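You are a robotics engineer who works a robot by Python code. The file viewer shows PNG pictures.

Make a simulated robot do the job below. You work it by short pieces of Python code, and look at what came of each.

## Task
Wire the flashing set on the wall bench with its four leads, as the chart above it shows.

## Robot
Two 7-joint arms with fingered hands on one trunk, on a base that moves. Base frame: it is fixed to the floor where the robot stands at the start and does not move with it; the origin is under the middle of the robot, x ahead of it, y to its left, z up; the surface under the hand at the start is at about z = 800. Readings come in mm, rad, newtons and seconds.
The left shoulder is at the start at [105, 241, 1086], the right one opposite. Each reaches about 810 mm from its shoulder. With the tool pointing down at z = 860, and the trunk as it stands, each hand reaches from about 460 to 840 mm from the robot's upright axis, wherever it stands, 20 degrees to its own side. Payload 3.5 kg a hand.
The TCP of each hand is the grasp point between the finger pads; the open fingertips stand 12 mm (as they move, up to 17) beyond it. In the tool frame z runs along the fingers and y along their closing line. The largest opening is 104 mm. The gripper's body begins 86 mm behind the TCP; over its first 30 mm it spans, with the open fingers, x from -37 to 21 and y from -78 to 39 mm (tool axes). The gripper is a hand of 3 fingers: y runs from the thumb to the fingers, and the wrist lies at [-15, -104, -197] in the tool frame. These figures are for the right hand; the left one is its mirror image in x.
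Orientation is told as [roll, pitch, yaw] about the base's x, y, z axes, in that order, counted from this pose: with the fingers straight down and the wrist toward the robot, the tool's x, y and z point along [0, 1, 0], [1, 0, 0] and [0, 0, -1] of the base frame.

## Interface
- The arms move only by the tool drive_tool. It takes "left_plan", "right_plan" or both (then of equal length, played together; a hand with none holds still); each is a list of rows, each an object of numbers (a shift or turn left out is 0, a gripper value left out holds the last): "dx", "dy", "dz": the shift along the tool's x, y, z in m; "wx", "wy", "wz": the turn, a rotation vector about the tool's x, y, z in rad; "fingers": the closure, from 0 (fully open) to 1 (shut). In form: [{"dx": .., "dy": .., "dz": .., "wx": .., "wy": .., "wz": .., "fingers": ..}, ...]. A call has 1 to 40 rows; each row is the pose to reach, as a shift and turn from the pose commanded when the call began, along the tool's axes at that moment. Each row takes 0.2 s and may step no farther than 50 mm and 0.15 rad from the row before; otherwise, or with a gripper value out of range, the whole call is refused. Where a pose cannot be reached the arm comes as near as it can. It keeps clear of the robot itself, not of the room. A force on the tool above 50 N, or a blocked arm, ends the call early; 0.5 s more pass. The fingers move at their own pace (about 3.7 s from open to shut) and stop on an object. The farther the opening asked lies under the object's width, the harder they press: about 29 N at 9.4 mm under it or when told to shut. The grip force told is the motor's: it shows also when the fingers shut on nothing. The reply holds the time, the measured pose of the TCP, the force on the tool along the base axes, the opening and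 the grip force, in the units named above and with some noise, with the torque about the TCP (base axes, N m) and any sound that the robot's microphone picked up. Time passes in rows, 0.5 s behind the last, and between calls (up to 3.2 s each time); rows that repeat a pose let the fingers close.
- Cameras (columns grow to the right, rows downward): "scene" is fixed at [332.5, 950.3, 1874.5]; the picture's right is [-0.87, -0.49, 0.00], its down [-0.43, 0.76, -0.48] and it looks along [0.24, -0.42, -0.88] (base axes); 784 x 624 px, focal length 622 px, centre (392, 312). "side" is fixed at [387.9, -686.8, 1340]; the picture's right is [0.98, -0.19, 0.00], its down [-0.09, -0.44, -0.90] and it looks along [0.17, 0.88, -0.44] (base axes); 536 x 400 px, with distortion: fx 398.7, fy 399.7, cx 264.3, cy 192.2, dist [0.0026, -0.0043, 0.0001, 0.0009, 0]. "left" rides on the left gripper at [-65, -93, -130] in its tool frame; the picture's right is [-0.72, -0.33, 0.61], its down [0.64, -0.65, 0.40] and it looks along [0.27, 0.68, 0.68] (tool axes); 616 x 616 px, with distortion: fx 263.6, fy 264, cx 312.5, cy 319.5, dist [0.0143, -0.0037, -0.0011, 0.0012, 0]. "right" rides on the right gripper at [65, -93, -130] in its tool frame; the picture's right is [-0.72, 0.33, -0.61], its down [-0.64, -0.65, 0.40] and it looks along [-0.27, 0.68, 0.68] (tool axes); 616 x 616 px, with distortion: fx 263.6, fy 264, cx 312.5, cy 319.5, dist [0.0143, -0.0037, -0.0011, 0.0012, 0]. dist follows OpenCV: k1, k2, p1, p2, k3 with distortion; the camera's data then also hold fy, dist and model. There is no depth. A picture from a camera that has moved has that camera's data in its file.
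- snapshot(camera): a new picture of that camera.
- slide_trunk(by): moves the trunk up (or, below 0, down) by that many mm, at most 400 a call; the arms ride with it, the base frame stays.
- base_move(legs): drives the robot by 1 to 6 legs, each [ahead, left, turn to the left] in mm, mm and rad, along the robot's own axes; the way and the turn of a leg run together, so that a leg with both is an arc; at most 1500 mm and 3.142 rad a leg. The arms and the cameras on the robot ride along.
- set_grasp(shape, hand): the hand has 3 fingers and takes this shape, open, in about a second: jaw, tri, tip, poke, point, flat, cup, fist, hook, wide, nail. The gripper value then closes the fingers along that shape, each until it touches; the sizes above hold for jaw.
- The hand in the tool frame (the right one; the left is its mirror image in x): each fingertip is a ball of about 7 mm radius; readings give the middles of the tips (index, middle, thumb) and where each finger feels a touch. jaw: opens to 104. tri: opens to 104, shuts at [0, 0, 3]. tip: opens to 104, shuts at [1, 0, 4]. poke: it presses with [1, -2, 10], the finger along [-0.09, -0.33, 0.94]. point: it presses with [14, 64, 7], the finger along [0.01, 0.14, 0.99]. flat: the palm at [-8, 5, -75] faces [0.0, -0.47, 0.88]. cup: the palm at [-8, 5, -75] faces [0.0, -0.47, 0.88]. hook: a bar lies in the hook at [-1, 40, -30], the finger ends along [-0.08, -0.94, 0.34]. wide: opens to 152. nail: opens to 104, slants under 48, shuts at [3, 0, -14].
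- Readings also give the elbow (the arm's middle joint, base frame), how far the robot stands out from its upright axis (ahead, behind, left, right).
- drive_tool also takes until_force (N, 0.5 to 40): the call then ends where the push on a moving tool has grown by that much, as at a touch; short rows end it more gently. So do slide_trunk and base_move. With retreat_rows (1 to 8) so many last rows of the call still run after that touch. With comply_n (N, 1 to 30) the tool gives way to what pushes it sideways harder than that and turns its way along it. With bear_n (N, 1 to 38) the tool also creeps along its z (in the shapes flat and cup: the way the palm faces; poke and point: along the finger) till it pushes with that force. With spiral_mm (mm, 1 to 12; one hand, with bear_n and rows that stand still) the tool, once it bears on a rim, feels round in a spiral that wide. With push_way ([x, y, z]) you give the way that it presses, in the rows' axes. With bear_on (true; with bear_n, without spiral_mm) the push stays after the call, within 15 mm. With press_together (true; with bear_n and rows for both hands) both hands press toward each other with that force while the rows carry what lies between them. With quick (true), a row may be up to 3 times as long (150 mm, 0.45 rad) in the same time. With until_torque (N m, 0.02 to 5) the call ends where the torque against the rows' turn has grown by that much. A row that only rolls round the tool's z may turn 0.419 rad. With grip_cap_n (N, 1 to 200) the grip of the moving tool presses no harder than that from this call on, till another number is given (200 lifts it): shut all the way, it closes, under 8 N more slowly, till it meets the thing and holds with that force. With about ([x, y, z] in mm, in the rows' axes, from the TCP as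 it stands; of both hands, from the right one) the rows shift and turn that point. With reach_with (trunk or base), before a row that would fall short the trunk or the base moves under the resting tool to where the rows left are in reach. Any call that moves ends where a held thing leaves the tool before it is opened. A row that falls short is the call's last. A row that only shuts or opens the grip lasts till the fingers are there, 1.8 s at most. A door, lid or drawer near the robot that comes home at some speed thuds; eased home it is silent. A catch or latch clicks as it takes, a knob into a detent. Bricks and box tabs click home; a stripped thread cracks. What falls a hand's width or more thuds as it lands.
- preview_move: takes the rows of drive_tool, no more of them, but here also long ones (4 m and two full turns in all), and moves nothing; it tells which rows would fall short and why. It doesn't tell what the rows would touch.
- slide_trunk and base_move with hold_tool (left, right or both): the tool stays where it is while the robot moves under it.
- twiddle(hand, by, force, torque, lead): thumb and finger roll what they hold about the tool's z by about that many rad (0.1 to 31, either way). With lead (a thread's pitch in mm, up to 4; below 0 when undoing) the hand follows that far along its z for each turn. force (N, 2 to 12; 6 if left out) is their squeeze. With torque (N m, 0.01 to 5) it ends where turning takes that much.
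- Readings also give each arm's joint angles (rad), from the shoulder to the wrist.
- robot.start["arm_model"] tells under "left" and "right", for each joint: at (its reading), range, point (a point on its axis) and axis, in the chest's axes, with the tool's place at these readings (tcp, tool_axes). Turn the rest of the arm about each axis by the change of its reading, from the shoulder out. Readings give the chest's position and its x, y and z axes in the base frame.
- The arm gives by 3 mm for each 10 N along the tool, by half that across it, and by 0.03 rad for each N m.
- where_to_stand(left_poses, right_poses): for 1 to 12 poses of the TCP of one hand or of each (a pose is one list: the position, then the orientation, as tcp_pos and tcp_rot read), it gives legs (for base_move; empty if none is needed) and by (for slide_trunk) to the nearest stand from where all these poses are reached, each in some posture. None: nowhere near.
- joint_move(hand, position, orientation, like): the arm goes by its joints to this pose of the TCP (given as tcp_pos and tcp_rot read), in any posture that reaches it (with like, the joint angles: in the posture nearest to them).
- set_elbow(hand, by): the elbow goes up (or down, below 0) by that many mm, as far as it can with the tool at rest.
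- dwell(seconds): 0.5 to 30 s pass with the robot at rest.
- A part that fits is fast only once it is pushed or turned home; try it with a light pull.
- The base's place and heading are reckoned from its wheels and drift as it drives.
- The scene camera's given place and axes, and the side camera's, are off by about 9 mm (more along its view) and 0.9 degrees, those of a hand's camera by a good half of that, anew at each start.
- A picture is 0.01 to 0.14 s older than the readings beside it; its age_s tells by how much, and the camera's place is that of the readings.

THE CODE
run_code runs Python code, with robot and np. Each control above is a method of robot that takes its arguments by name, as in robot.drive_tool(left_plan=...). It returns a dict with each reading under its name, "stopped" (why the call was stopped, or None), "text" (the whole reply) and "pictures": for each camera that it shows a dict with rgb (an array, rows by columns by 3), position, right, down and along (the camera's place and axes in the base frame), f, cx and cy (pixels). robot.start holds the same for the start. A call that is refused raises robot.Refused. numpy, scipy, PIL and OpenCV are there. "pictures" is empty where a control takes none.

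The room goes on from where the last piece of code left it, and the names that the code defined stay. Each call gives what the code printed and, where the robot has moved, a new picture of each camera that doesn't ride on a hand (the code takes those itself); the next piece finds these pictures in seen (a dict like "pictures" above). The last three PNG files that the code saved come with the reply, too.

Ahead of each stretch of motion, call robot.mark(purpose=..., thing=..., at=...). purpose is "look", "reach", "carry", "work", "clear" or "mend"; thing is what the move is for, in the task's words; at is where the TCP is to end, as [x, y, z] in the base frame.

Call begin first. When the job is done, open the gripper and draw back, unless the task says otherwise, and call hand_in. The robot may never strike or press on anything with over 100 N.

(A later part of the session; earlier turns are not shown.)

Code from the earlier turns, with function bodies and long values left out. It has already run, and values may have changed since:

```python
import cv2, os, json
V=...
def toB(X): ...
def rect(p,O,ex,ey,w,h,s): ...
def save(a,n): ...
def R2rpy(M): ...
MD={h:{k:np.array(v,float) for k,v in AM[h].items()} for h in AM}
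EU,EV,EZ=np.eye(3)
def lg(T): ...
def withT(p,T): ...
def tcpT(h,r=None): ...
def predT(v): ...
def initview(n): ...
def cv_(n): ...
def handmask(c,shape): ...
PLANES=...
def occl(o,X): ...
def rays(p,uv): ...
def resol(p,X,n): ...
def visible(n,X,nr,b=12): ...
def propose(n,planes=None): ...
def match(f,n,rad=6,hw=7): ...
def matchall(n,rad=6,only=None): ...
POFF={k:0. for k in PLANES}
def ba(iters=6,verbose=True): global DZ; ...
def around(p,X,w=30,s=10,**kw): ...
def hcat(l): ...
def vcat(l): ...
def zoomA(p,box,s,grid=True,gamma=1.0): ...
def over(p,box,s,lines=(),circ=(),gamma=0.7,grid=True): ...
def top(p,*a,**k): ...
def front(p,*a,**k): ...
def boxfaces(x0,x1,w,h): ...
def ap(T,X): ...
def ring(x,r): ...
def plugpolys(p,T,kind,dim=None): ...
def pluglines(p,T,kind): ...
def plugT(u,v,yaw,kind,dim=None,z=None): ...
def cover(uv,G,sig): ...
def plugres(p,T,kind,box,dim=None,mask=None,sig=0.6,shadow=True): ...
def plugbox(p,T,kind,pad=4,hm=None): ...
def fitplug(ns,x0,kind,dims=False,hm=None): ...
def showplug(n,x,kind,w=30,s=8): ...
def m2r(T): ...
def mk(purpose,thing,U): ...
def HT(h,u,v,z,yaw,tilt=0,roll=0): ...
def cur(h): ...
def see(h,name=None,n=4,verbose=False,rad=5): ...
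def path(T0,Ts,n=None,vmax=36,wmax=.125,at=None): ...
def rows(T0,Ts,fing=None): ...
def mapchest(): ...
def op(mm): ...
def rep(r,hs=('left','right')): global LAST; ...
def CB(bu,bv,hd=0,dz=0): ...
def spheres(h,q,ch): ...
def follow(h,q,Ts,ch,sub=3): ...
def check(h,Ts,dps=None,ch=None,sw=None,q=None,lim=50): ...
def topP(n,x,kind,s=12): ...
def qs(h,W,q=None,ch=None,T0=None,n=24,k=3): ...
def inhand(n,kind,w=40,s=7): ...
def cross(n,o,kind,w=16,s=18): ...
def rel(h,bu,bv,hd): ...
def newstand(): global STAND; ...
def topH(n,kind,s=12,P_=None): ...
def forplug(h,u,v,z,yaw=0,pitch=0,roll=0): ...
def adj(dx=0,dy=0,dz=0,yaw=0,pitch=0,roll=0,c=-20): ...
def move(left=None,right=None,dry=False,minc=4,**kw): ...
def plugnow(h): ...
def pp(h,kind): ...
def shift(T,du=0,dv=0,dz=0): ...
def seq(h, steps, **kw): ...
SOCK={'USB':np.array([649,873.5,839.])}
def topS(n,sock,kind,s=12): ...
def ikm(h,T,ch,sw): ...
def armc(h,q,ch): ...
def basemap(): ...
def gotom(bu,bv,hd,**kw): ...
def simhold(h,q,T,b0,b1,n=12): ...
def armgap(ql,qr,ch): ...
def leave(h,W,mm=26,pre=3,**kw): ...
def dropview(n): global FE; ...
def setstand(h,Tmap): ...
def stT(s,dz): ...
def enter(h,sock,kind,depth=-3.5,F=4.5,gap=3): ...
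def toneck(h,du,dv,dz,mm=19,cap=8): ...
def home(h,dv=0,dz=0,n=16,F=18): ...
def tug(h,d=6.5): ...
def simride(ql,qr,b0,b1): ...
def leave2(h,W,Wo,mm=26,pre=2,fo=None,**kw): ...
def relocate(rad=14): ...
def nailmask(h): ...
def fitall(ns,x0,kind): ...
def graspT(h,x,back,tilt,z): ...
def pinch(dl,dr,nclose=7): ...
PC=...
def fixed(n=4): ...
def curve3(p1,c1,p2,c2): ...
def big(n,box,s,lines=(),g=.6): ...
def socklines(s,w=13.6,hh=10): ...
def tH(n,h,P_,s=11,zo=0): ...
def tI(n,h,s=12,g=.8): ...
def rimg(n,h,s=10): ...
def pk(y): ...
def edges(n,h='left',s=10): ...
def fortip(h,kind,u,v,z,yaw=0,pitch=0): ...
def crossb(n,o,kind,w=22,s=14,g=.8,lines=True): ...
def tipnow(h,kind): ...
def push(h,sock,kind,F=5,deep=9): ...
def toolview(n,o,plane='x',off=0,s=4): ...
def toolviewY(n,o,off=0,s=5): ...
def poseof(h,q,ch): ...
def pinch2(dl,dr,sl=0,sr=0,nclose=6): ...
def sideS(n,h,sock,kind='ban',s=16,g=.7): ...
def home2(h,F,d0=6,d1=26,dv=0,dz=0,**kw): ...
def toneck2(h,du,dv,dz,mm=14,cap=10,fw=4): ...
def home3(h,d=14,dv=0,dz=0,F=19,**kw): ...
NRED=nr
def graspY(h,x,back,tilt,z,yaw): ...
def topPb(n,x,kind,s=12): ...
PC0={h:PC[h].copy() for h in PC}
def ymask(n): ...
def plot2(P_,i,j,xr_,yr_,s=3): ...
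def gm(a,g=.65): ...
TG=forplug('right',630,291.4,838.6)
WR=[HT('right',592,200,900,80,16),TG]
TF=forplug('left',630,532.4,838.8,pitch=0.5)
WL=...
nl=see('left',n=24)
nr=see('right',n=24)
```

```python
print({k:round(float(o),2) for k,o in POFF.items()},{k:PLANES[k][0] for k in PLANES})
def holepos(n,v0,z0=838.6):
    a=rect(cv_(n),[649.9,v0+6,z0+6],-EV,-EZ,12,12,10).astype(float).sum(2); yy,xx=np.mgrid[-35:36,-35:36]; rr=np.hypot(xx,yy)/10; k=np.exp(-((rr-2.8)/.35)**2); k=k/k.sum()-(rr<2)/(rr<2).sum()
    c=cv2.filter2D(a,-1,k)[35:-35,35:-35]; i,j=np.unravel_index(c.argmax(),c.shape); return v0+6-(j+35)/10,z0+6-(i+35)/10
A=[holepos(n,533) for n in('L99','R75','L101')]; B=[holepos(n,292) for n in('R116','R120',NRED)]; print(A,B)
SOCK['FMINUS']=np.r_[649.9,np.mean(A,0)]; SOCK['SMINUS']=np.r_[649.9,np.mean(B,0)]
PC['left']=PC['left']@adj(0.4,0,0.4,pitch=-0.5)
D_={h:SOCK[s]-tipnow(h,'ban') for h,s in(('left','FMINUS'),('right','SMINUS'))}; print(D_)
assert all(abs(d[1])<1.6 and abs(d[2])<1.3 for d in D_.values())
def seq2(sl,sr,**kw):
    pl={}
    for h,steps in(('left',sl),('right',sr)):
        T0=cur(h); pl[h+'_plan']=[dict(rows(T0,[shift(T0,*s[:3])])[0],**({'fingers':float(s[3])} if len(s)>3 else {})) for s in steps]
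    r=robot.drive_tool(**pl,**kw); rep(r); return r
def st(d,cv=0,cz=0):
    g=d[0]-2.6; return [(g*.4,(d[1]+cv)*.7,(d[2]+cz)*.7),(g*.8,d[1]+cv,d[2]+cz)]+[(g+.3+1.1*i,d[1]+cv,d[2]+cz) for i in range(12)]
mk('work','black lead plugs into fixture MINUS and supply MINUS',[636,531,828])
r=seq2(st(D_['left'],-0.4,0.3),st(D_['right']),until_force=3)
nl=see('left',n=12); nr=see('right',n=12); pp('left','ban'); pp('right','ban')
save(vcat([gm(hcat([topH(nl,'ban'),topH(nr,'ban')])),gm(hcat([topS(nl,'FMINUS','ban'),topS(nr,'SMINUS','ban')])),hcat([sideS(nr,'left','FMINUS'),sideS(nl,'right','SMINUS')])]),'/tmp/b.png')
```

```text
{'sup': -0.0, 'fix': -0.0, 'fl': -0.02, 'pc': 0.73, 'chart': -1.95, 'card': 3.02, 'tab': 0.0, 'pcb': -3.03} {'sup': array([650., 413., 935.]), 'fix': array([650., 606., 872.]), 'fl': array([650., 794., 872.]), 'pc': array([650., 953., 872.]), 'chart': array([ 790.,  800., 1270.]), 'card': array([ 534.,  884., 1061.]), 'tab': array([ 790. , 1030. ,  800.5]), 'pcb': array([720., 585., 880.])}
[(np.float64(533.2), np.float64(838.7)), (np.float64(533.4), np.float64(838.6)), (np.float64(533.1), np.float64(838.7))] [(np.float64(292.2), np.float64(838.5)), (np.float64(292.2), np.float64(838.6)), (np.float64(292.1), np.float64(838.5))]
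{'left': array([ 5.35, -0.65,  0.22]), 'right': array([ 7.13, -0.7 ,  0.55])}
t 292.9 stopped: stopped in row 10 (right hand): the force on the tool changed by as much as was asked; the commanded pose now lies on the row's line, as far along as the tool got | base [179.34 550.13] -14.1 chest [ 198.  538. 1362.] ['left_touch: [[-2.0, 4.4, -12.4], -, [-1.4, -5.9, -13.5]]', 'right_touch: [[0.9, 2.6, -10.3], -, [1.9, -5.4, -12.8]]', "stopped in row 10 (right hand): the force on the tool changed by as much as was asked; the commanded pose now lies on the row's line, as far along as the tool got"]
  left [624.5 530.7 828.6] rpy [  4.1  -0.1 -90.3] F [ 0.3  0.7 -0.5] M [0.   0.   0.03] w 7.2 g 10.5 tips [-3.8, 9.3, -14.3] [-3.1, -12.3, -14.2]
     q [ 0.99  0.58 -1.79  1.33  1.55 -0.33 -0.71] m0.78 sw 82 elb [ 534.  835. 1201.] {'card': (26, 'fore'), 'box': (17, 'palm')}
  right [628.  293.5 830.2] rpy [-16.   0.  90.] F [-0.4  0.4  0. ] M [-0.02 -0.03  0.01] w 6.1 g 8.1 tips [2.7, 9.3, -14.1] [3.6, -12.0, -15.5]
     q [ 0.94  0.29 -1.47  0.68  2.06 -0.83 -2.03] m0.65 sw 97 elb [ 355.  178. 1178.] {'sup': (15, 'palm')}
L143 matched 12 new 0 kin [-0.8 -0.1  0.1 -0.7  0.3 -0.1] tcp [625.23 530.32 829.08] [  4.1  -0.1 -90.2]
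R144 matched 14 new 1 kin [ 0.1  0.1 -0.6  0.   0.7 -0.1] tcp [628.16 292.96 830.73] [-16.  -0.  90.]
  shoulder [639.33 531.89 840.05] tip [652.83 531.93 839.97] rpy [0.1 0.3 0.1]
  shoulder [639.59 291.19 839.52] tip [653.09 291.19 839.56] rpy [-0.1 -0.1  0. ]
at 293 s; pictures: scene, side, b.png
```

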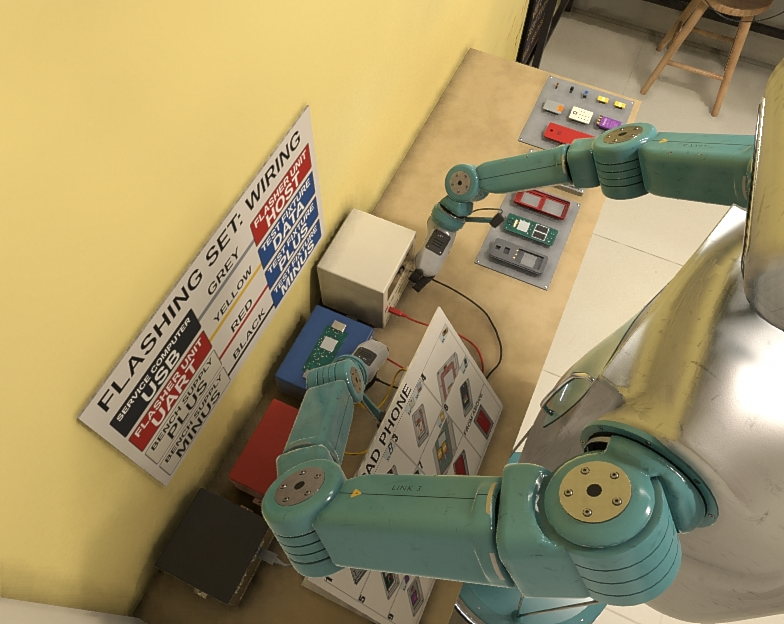

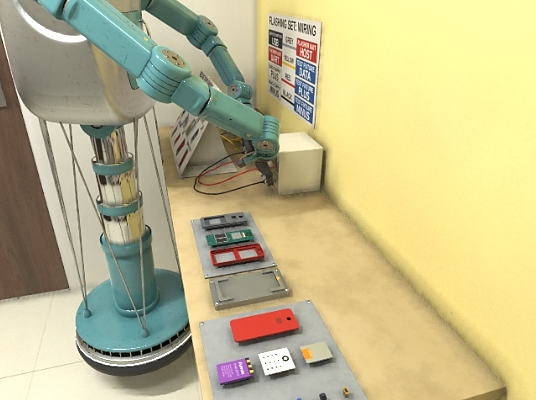

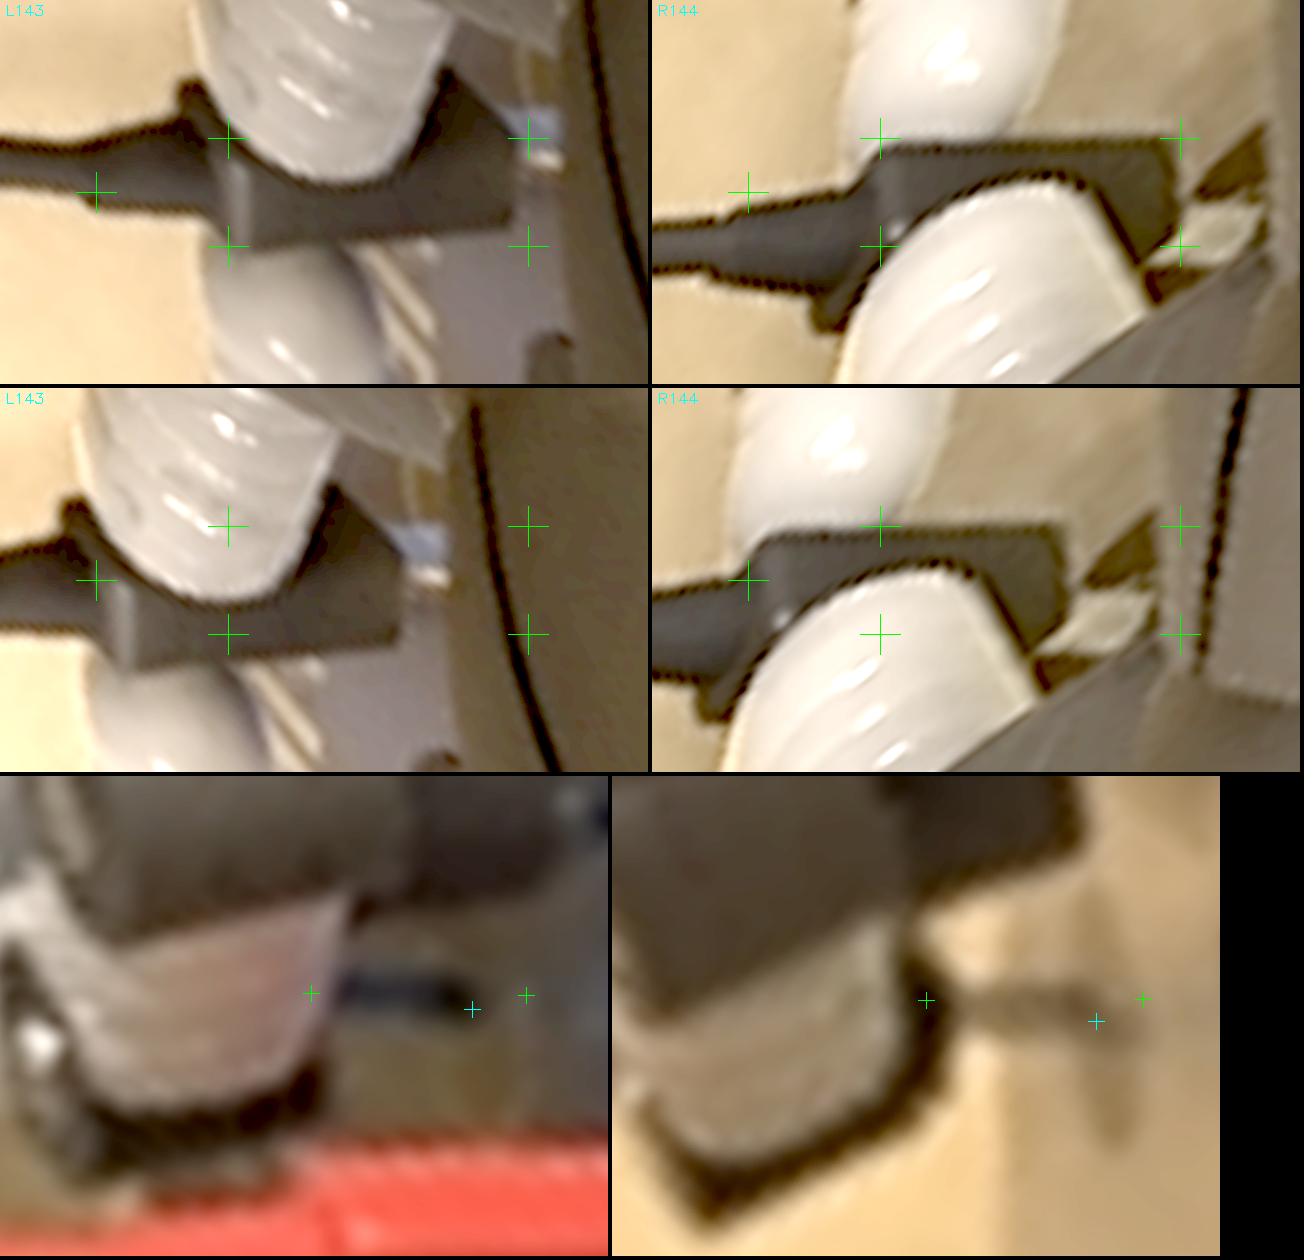

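```python
r=seq2([(0.7,.6,-.6)]+[(0.7+1.15*i,1.1,-1.0) for i in range(1,8)],[(0.7,.4,-.4)]+[(0.7+1.1*i,.7,-.7) for i in range(1,8)],until_force=6)
nl=see('left',n=12); nr=see('right',n=12); pp('left','ban'); pp('right','ban')
save(vcat([gm(hcat([topS(nl,'FMINUS','ban'),topS(nr,'SMINUS','ban')])),hcat([sideS(nr,'left','FMINUS'),sideS(nl,'right','SMINUS')])]),'/tmp/b.png')
```

```text
t 295.5 stopped: stopped in row 8 (left hand): the force on the tool changed by as much as was asked; the commanded pose now lies on the row's line, as far along as the tool got | base [179.34 550.13] -14.1 chest [ 198.  537. 1361.] ['left_touch: [[-0.4, 3.9, -12.5], -, [-2.5, -6.4, -13.6]]', 'right_touch: [[1.6, 3.9, -10.1], -, [1.1, -6.7, -11.8]]', "stopped in row 8 (left hand): the force on the tool changed by as much as was asked; the commanded pose now lies on the row's line, as far along as the tool got"]
  left [630.  531.1 826.5] rpy [  4.1  -0.1 -90.4] F [-2.8  0.6 -0.2] M [ 0.02 -0.04  0.01] w 7.3 g 10.5 tips [-3.8, 9.3, -14.3] [-3.1, -12.3, -14.2]
     q [ 0.98  0.57 -1.76  1.29  1.6  -0.35 -0.78] m0.80 sw 83 elb [ 532.  833. 1197.] {'card': (27, 'fore'), 'box': (11, 'palm')}
  right [634.4 293.5 828.7] rpy [-16.1   0.   90.1] F [-2.9 -0.   1.1] M [-0.01 -0.06 -0.04] w 6.0 g 10.4 tips [3.1, 9.8, -14.0] [3.6, -12.0, -15.5]
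     q [ 0.94  0.24 -1.45  0.59  2.07 -0.87 -2.08] m0.56 sw 99 elb [ 362.  190. 1177.] {'sup': (8, 'palm')}
L145 matched 14 new 0 kin [-0.7 -0.3 -0.1 -0.2  0.5  0.5] tcp [630.25 530.71 827.03] [  4.1  -0.1 -90.4]
R146 matched 14 new 0 kin [ 0.3  0.1 -0.2 -0.3  0.1  0.4] tcp [634.59 293.3  829.06] [-16.1  -0.   90. ]
  shoulder [644.35 532.25 838.03] tip [657.85 532.25 837.96] rpy [ 0.   0.3 -0. ]
  shoulder [646.01 291.52 837.87] tip [659.51 291.52 837.92] rpy [-0.1 -0.2  0. ]
at 296 s; pictures: scene, side, b.png
```

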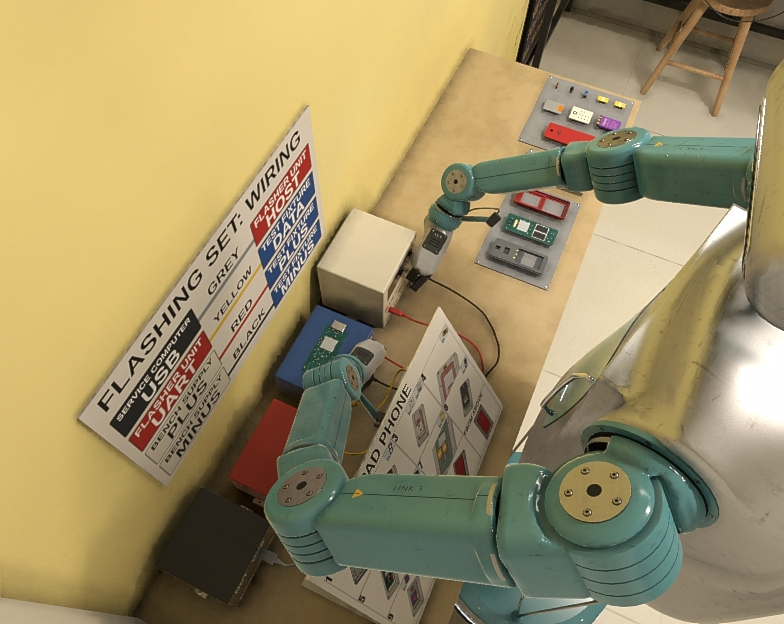

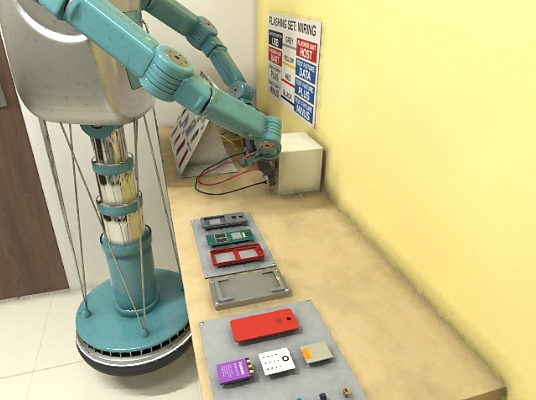

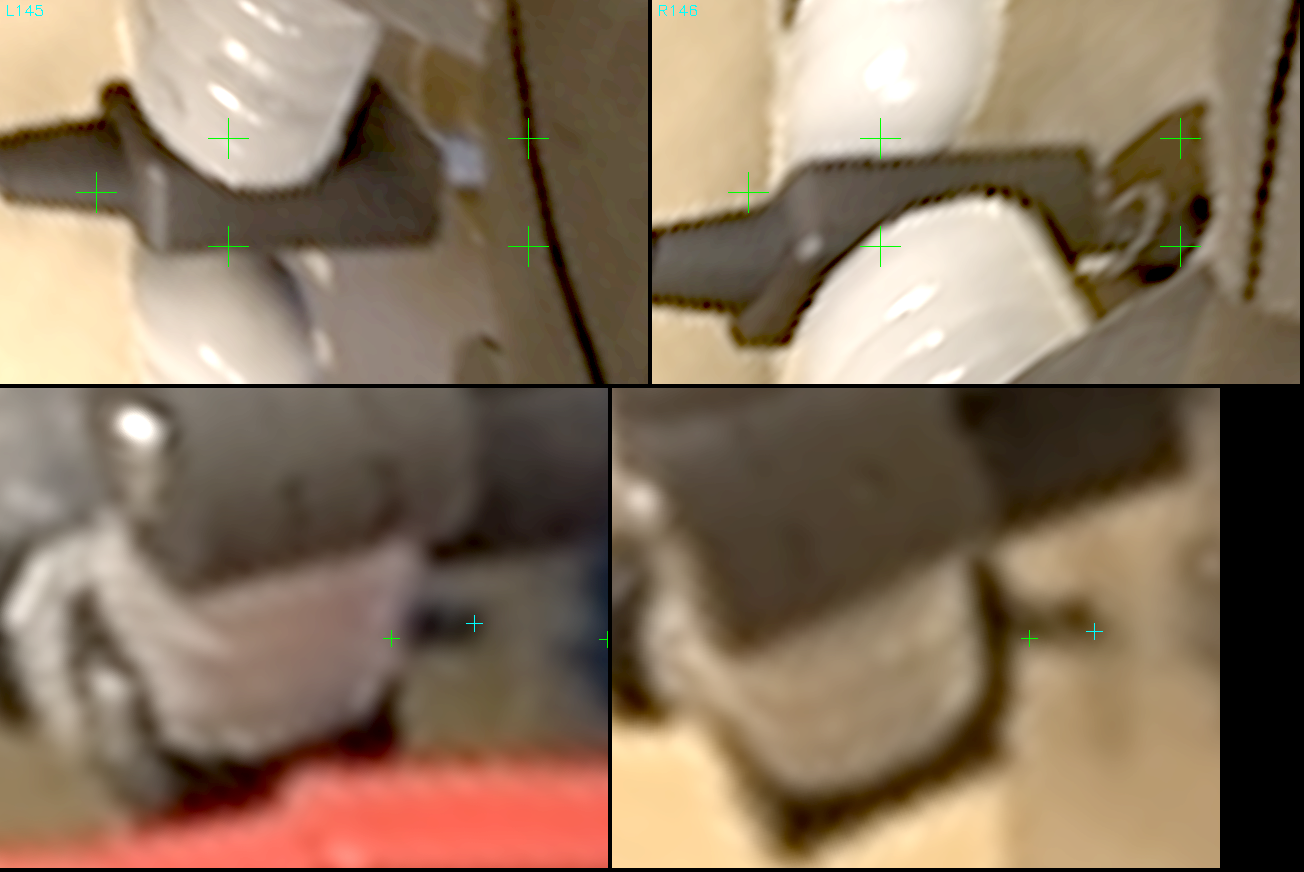

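```python
def nk(du,dv,dz,mm=14):
    o=op(mm); return [(-0.5,0,0,o),(-1,0,0,o),(-1.5,0,0,o),(du/2,0,0,o),(du,0,0,o),(du,0,0,o),(du,dv/2,dz/3,1),(du,dv,dz*.7,1),(du,dv,dz,1),(du,dv,dz,1)]
r=seq2(nk(-16.5,0,0.5),nk(-19,0.9,0.4),grip_cap_n=10)
nl=see('left',n=12); nr=see('right',n=12)
def both():
    save(vcat([gm(hcat([topS(nl,'FMINUS','ban'),topS(nr,'SMINUS','ban')])),hcat([sideS(nr,'left','FMINUS'),sideS(nl,'right','SMINUS')]),hcat([big(nl,(255,325,355,415),4),big(nr,(270,315,370,405),4)])]),'/tmp/b.png')
both()
```

```text
t 299.4 stopped: None | base [179.24 550.13] -14.1 chest [ 199.  537. 1361.] ['left_touch: [[-0.3, -0.5, -9.3], -, [-1.4, -5.6, -9.9]]', 'right_touch: [[1.8, -0.1, -10.2], -, [1.0, -5.6, -12.4]]']
  left [613.4 529.8 829. ] rpy [  4.   -0.2 -90.4] F [-1.4 -0.2 -0.2] M [0.   0.01 0.01] w 0.0 g 9.6 tips [-4.2, 5.3, -14.2] [-1.4, -10.4, -14.9]
     q [ 0.99  0.59 -1.81  1.38  1.45 -0.32 -0.6 ] m0.76 sw 82 elb [ 534.  838. 1200.] {'card': (20, 'fore'), 'box': (24, 'palm')}
  right [616.  293.3 829.7] rpy [-15.9  -0.2  90. ] F [-1.2  0.4  0.6] M [ 0.03 -0.03 -0.03] w 0.1 g 4.4 tips [4.0, 5.2, -12.9] [2.7, -9.9, -16.2]
     q [ 0.92  0.35 -1.47  0.8   2.02 -0.8  -1.97] m0.76 sw 97 elb [ 344.  161. 1176.] {'sup': (26, 'palm')}
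L147 matched 19 new 0 kin [ 0.4  0.3 -0.1 -1.   0.7  0.2] tcp [613.28 530.41 828.55] [  4.   -0.1 -90.4]
R148 matched 15 new 1 kin [ 0.3 -0.   0.9 -0.4  0.4 -1.8] tcp [616.35 293.96 829.54] [-16.   -0.1  90. ]
at 299 s; pictures: scene, side, b.png
```

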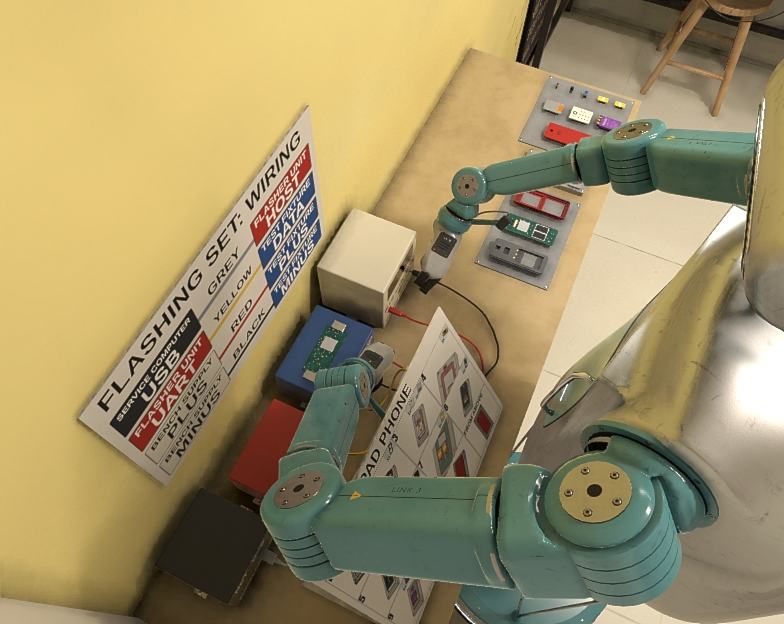

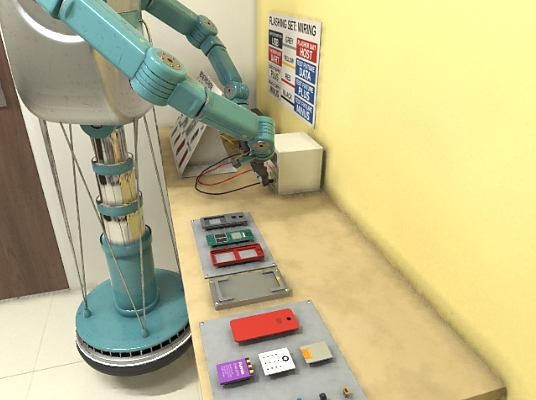

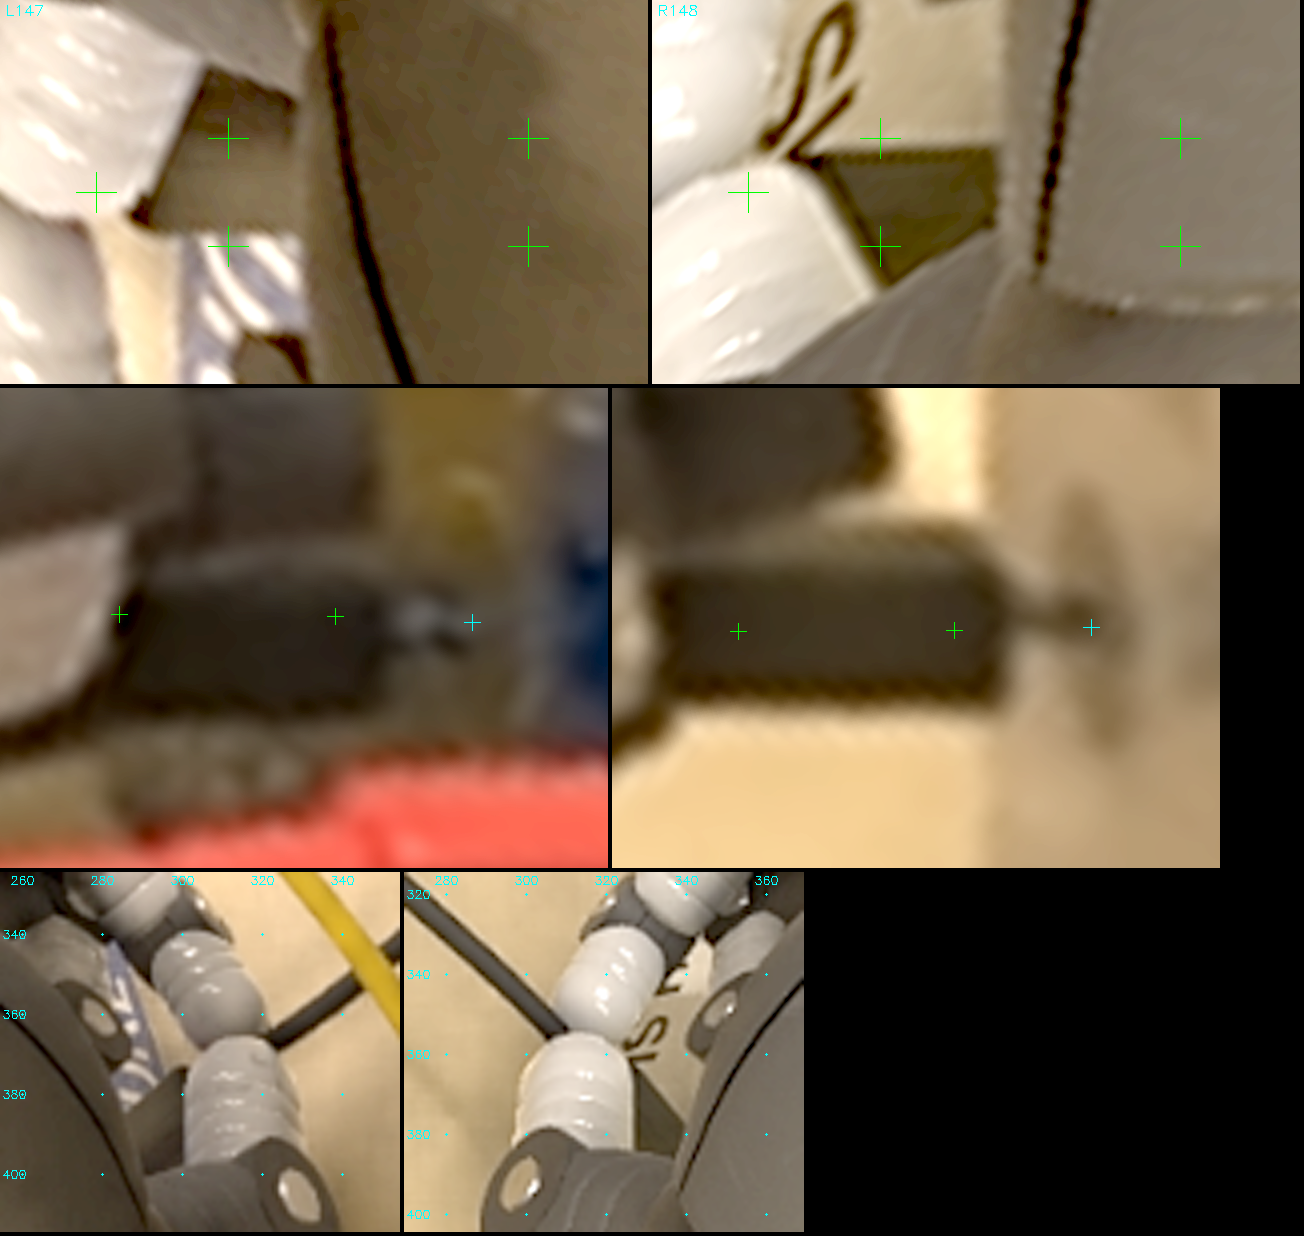

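```python
def ramp(d,dv,dz,n,hold=2): s=[(d*i/n,dv*i/n,dz*(i/n)**1.3) for i in range(1,n+1)]; return s+[s[-1]]*hold
r=seq2(ramp(18,0.6,1.4,11),ramp(2.5,0,0,11),until_force=21,grip_cap_n=12)
print([toB(r[h+'_mean force']) for h in MD if h+'_mean force' in r])
nl=see('left',n=12); nr=see('right',n=12); both()
```

```text
t 302.4 stopped: None | base [179.24 550.13] -14.1 chest [ 197.  536. 1361.] ['left_mean force: [-14.13, -3.4, 1.34]', 'left_touch: [[-1.0, 0.8, -7.8], -, [-3.8, -4.9, -9.0]]', 'right_mean force: [-3.83, -0.69, 0.18]', 'right_touch: [[2.7, -0.4, -11.2], -, [1.5, -4.9, -10.5]]', 'heard: snap']
  left [624.7 530.9 828.9] rpy [  4.2  -0.2 -90.6] F [-15.6  -1.2   0.2] M [ 0.01 -0.11  0.  ] w 0.0 g 12.2 tips [-5.1, 5.1, -12.8] [-5.2, -9.7, -14.7]
     q [ 0.98  0.58 -1.77  1.32  1.57 -0.34 -0.75] m0.79 sw 83 elb [ 531.  834. 1199.] {'card': (25, 'fore'), 'box': (16, 'palm')}
  right [616.1 294.  829.8] rpy [-15.9  -0.2  90.1] F [-4.7 -0.5 -0.7] M [ 0.02 -0.    0.  ] w 0.1 g 11.9 tips [5.4, 3.5, -12.5] [2.7, -9.9, -16.2]
     q [ 0.92  0.34 -1.47  0.78  2.02 -0.81 -1.98] m0.74 sw 97 elb [ 344.  164. 1176.] {'sup': (26, 'palm')}
[array([-14.39,  -2.  ,   1.34]), array([-3.88, -0.31,  0.18])]
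L149 matched 17 new 0 kin [-0.4 -0.4  0.1 -0.1 -0.1  0.1] tcp [624.74 530.42 829.2 ] [  4.2  -0.2 -90.6]
R150 matched 15 new 0 kin [-0.2 -0.1  0.1  0.2 -0.7  0.6] tcp [615.91 294.11 829.54] [-15.9  -0.2  90.1]
at 302 s; pictures: scene, side, b.png
```

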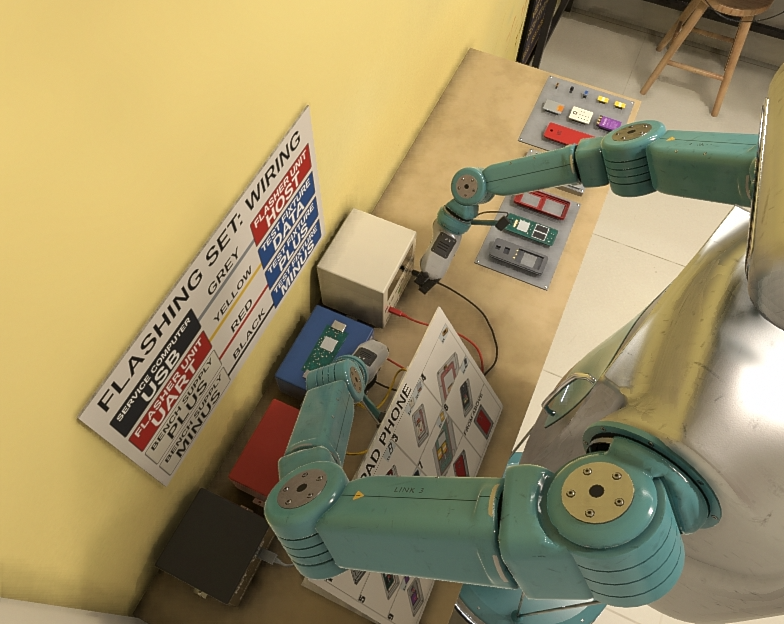

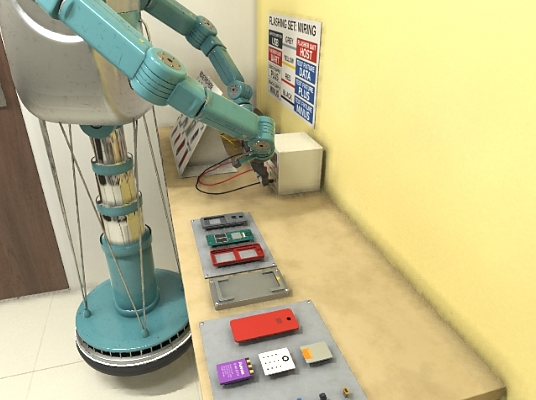

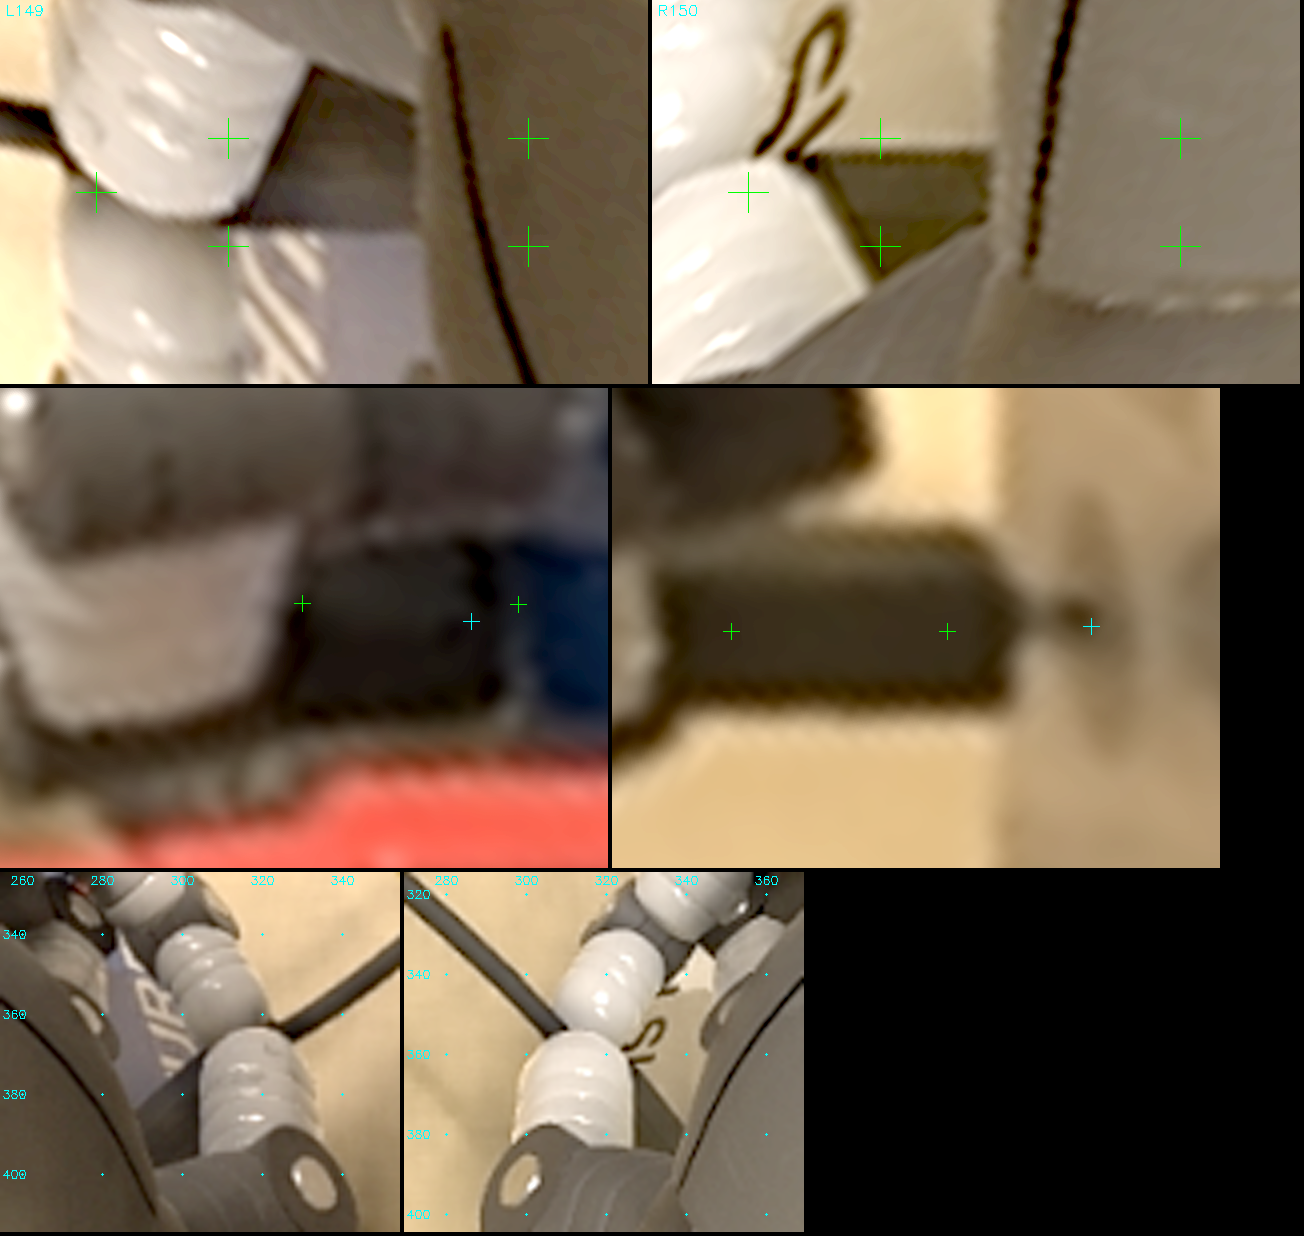

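```python
r=seq2(ramp(-6,-1.0,-0.6,10),ramp(14.5,-0.3,0.8,10),until_force=17)
print([toB(r[h+'_mean force']) for h in MD if h+'_mean force' in r])
nl=see('left',n=12); nr=see('right',n=12); both()
```

```text
t 304.9 stopped: None | base [179.24 550.13] -14.1 chest [ 196.  537. 1361.] ['left_mean force: [-4.35, -0.43, 0.61]', 'left_touch: [[-1.2, 0.6, -8.8], -, [-2.7, -4.4, -9.6]]', 'right_mean force: [-15.51, -0.89, -0.07]', 'right_touch: [[2.6, 0.5, -10.9], -, [5.5, -4.0, -12.1]]', 'heard: snap']
  left [624.5 530.3 829.5] rpy [  4.6  -0.3 -90.3] F [-4.4  0.   1.1] M [ 0.02 -0.02  0.03] w 0.0 g 11.9 tips [-3.3, 5.8, -13.4] [-5.8, -9.8, -14.0]
     q [ 0.98  0.58 -1.78  1.33  1.54 -0.33 -0.71] m0.79 sw 82 elb [ 531.  835. 1199.] {'card': (24, 'fore'), 'box': (17, 'palm')}
  right [625.4 293.8 828.4] rpy [-15.6  -0.2  90.3] F [-15.8   0.    0.5] M [ 0.01 -0.12 -0.03] w 0.1 g 12.2 tips [4.7, 5.5, -13.4] [5.0, -8.8, -14.7]
     q [ 0.93  0.28 -1.44  0.66  2.04 -0.85 -2.04] m0.63 sw 99 elb [ 354.  180. 1176.] {'sup': (16, 'palm')}
[array([-4.37, -0.  ,  0.61]), array([-15.52,   0.63,  -0.07])]
L151 matched 13 new 2 kin [-0.1 -0.   0.   0.6  0.3 -0.9] tcp [624.36 530.2  829.54] [  4.6  -0.3 -90.3]
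R152 matched 14 new 1 kin [ 0.6 -0.2  0.3 -0.7  0.3 -1.4] tcp [625.82 294.26 828.76] [-15.7  -0.1  90.3]
at 305 s; pictures: scene, side, b.png
```

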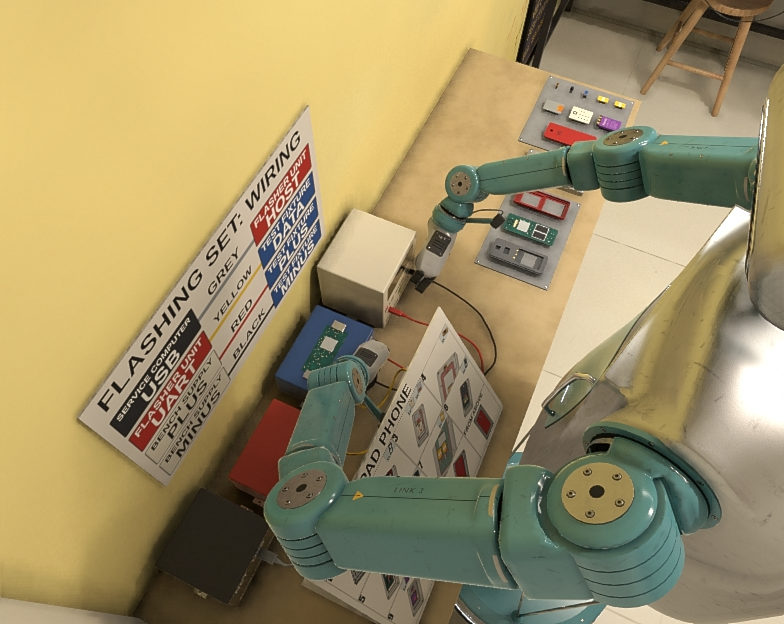

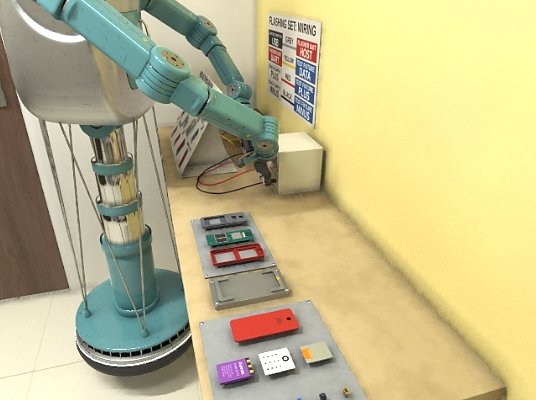

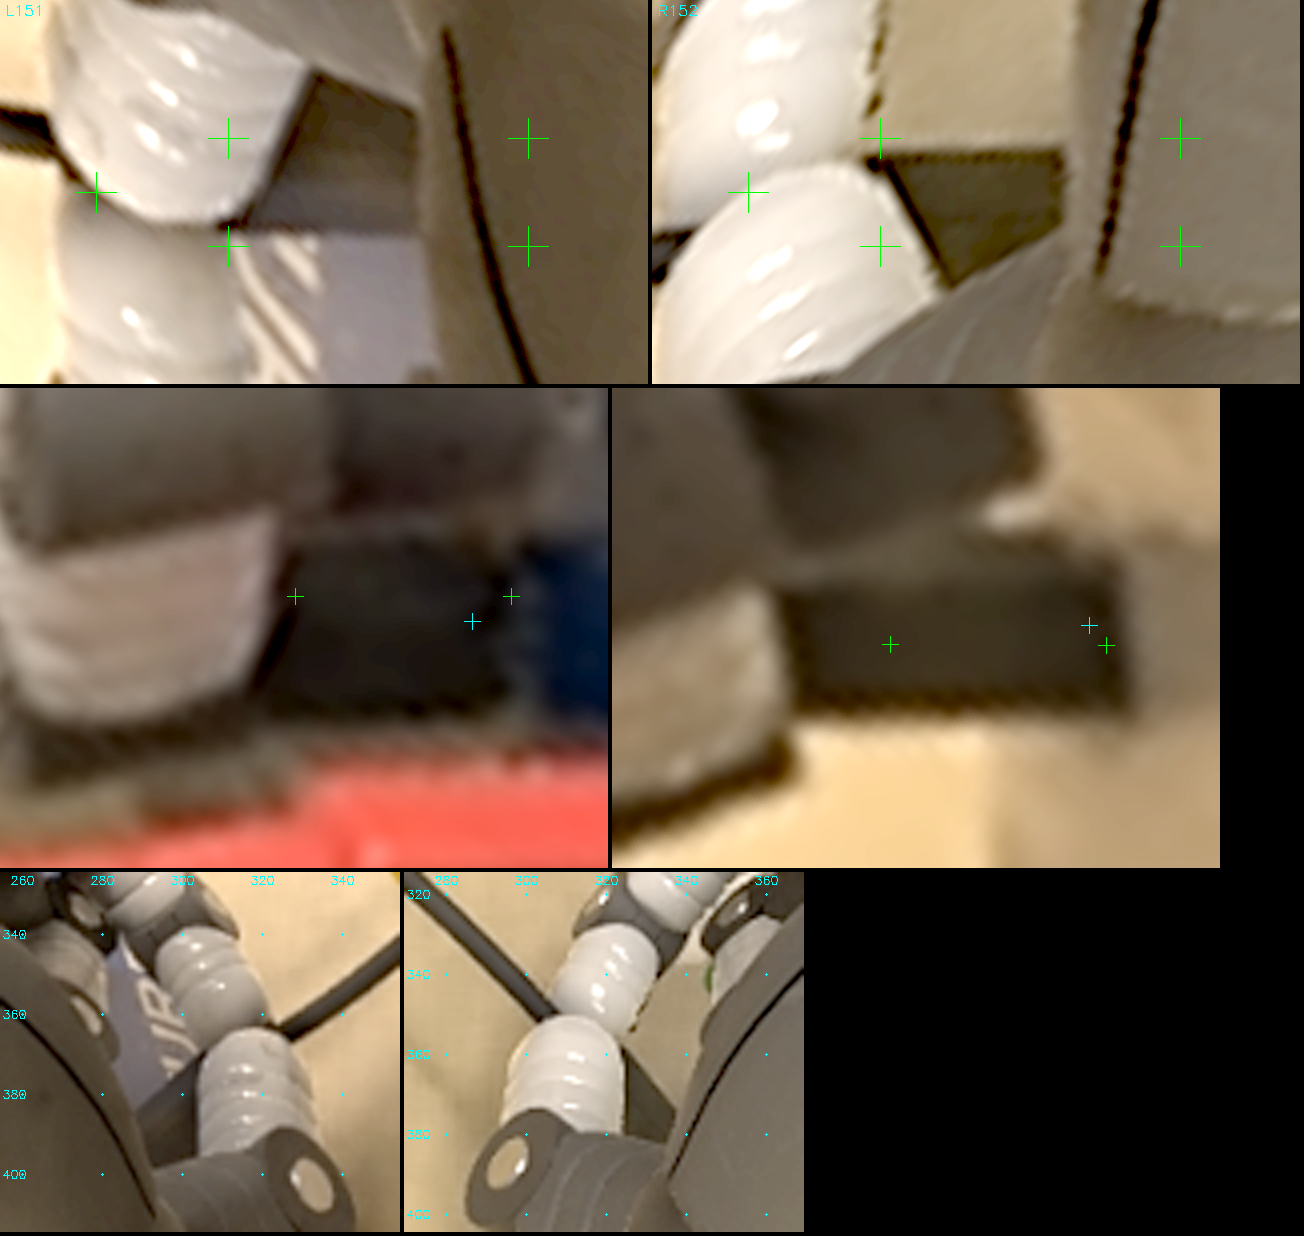

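```python
r=seq2(ramp(-8,0,-1.0,4,3),ramp(-12.5,0.3,-0.8,4,3))
print([toB(r[h+'_mean force']) for h in MD if h+'_mean force' in r])
nl=see('left',n=12); nr=see('right',n=12); both()
WL=[HT('left',622,530,852,-90,-2),HT('left',624,530,892,-90,-9),HT('left',646,540,950,-90,-6),HT('left',648,560,1030,-90,0)]
WR=[HT('right',617,294,864,88,16),HT('right',585,270,920,78,14),HT('right',530,230,1000,60,10)]
check('left',path(cur('left'),WL)); check('right',path(cur('right'),WR))
```

```text
t 306.8 stopped: None | base [179.34 550.13] -14.1 chest [ 200.  537. 1361.] ['left_mean force: [4.4, 1.36, -0.16]', 'left_touch: [[-1.4, -0.7, -8.5], -, [-0.2, -4.9, -8.9]]', 'right_mean force: [2.12, 0.15, 0.55]', 'right_touch: [[5.0, -0.1, -12.0], -, [1.4, -4.7, -11.2]]']
  left [621.5 529.9 829.5] rpy [  4.6  -0.3 -90.2] F [ 4.1  0.3 -0.4] M [0.01 0.05 0.03] w 0.0 g 11.9 tips [-3.3, 5.8, -13.4] [-2.9, -11.0, -14.1]
     q [ 0.99  0.59 -1.79  1.36  1.47 -0.32 -0.64] m0.77 sw 82 elb [ 535.  837. 1200.] {'card': (23, 'fore'), 'box': (19, 'palm')}
  right [622.3 294.5 829.3] rpy [-15.9  -0.1  90. ] F [1.8 0.3 0.8] M [-0.    0.07  0.  ] w 0.1 g 12.4 tips [4.7, 5.5, -13.4] [3.6, -9.9, -14.3]
     q [ 0.92  0.32 -1.45  0.75  2.02 -0.82 -1.99] m0.71 sw 98 elb [ 350.  169. 1175.] {'sup': (19, 'palm')}
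[array([ 4.51,  0.92, -0.16]), array([ 2.12, -0.06,  0.55])]
L153 matched 17 new 1 kin [-0.1  0.2 -0.4 -0.4 -0.5 -0.2] tcp [621.61 530.35 829.78] [  4.6  -0.3 -90.1]
R154 matched 17 new 0 kin [-0.2 -0.1  0.3 -0.1 -0.1 -0.7] tcp [622.28 294.74 828.97] [-16.   -0.1  90. ]
  check left sw 82 85 85 margin 0.73 err 0.0 {'card': (20, 'cam', 3), 'box': (19, 'thumb', 2)} q_end [ 1.36  0.88 -1.69  1.79  1.66 -0.72 -0.51]
  check right sw 96 84 81 margin 0.61 err 0.0 {'sup': (21, 'palm', 0)} q_end [ 1.28  1.04 -1.71  1.91  1.46 -0.58 -0.6 ]
at 307 s; pictures: scene, side, b.png
```

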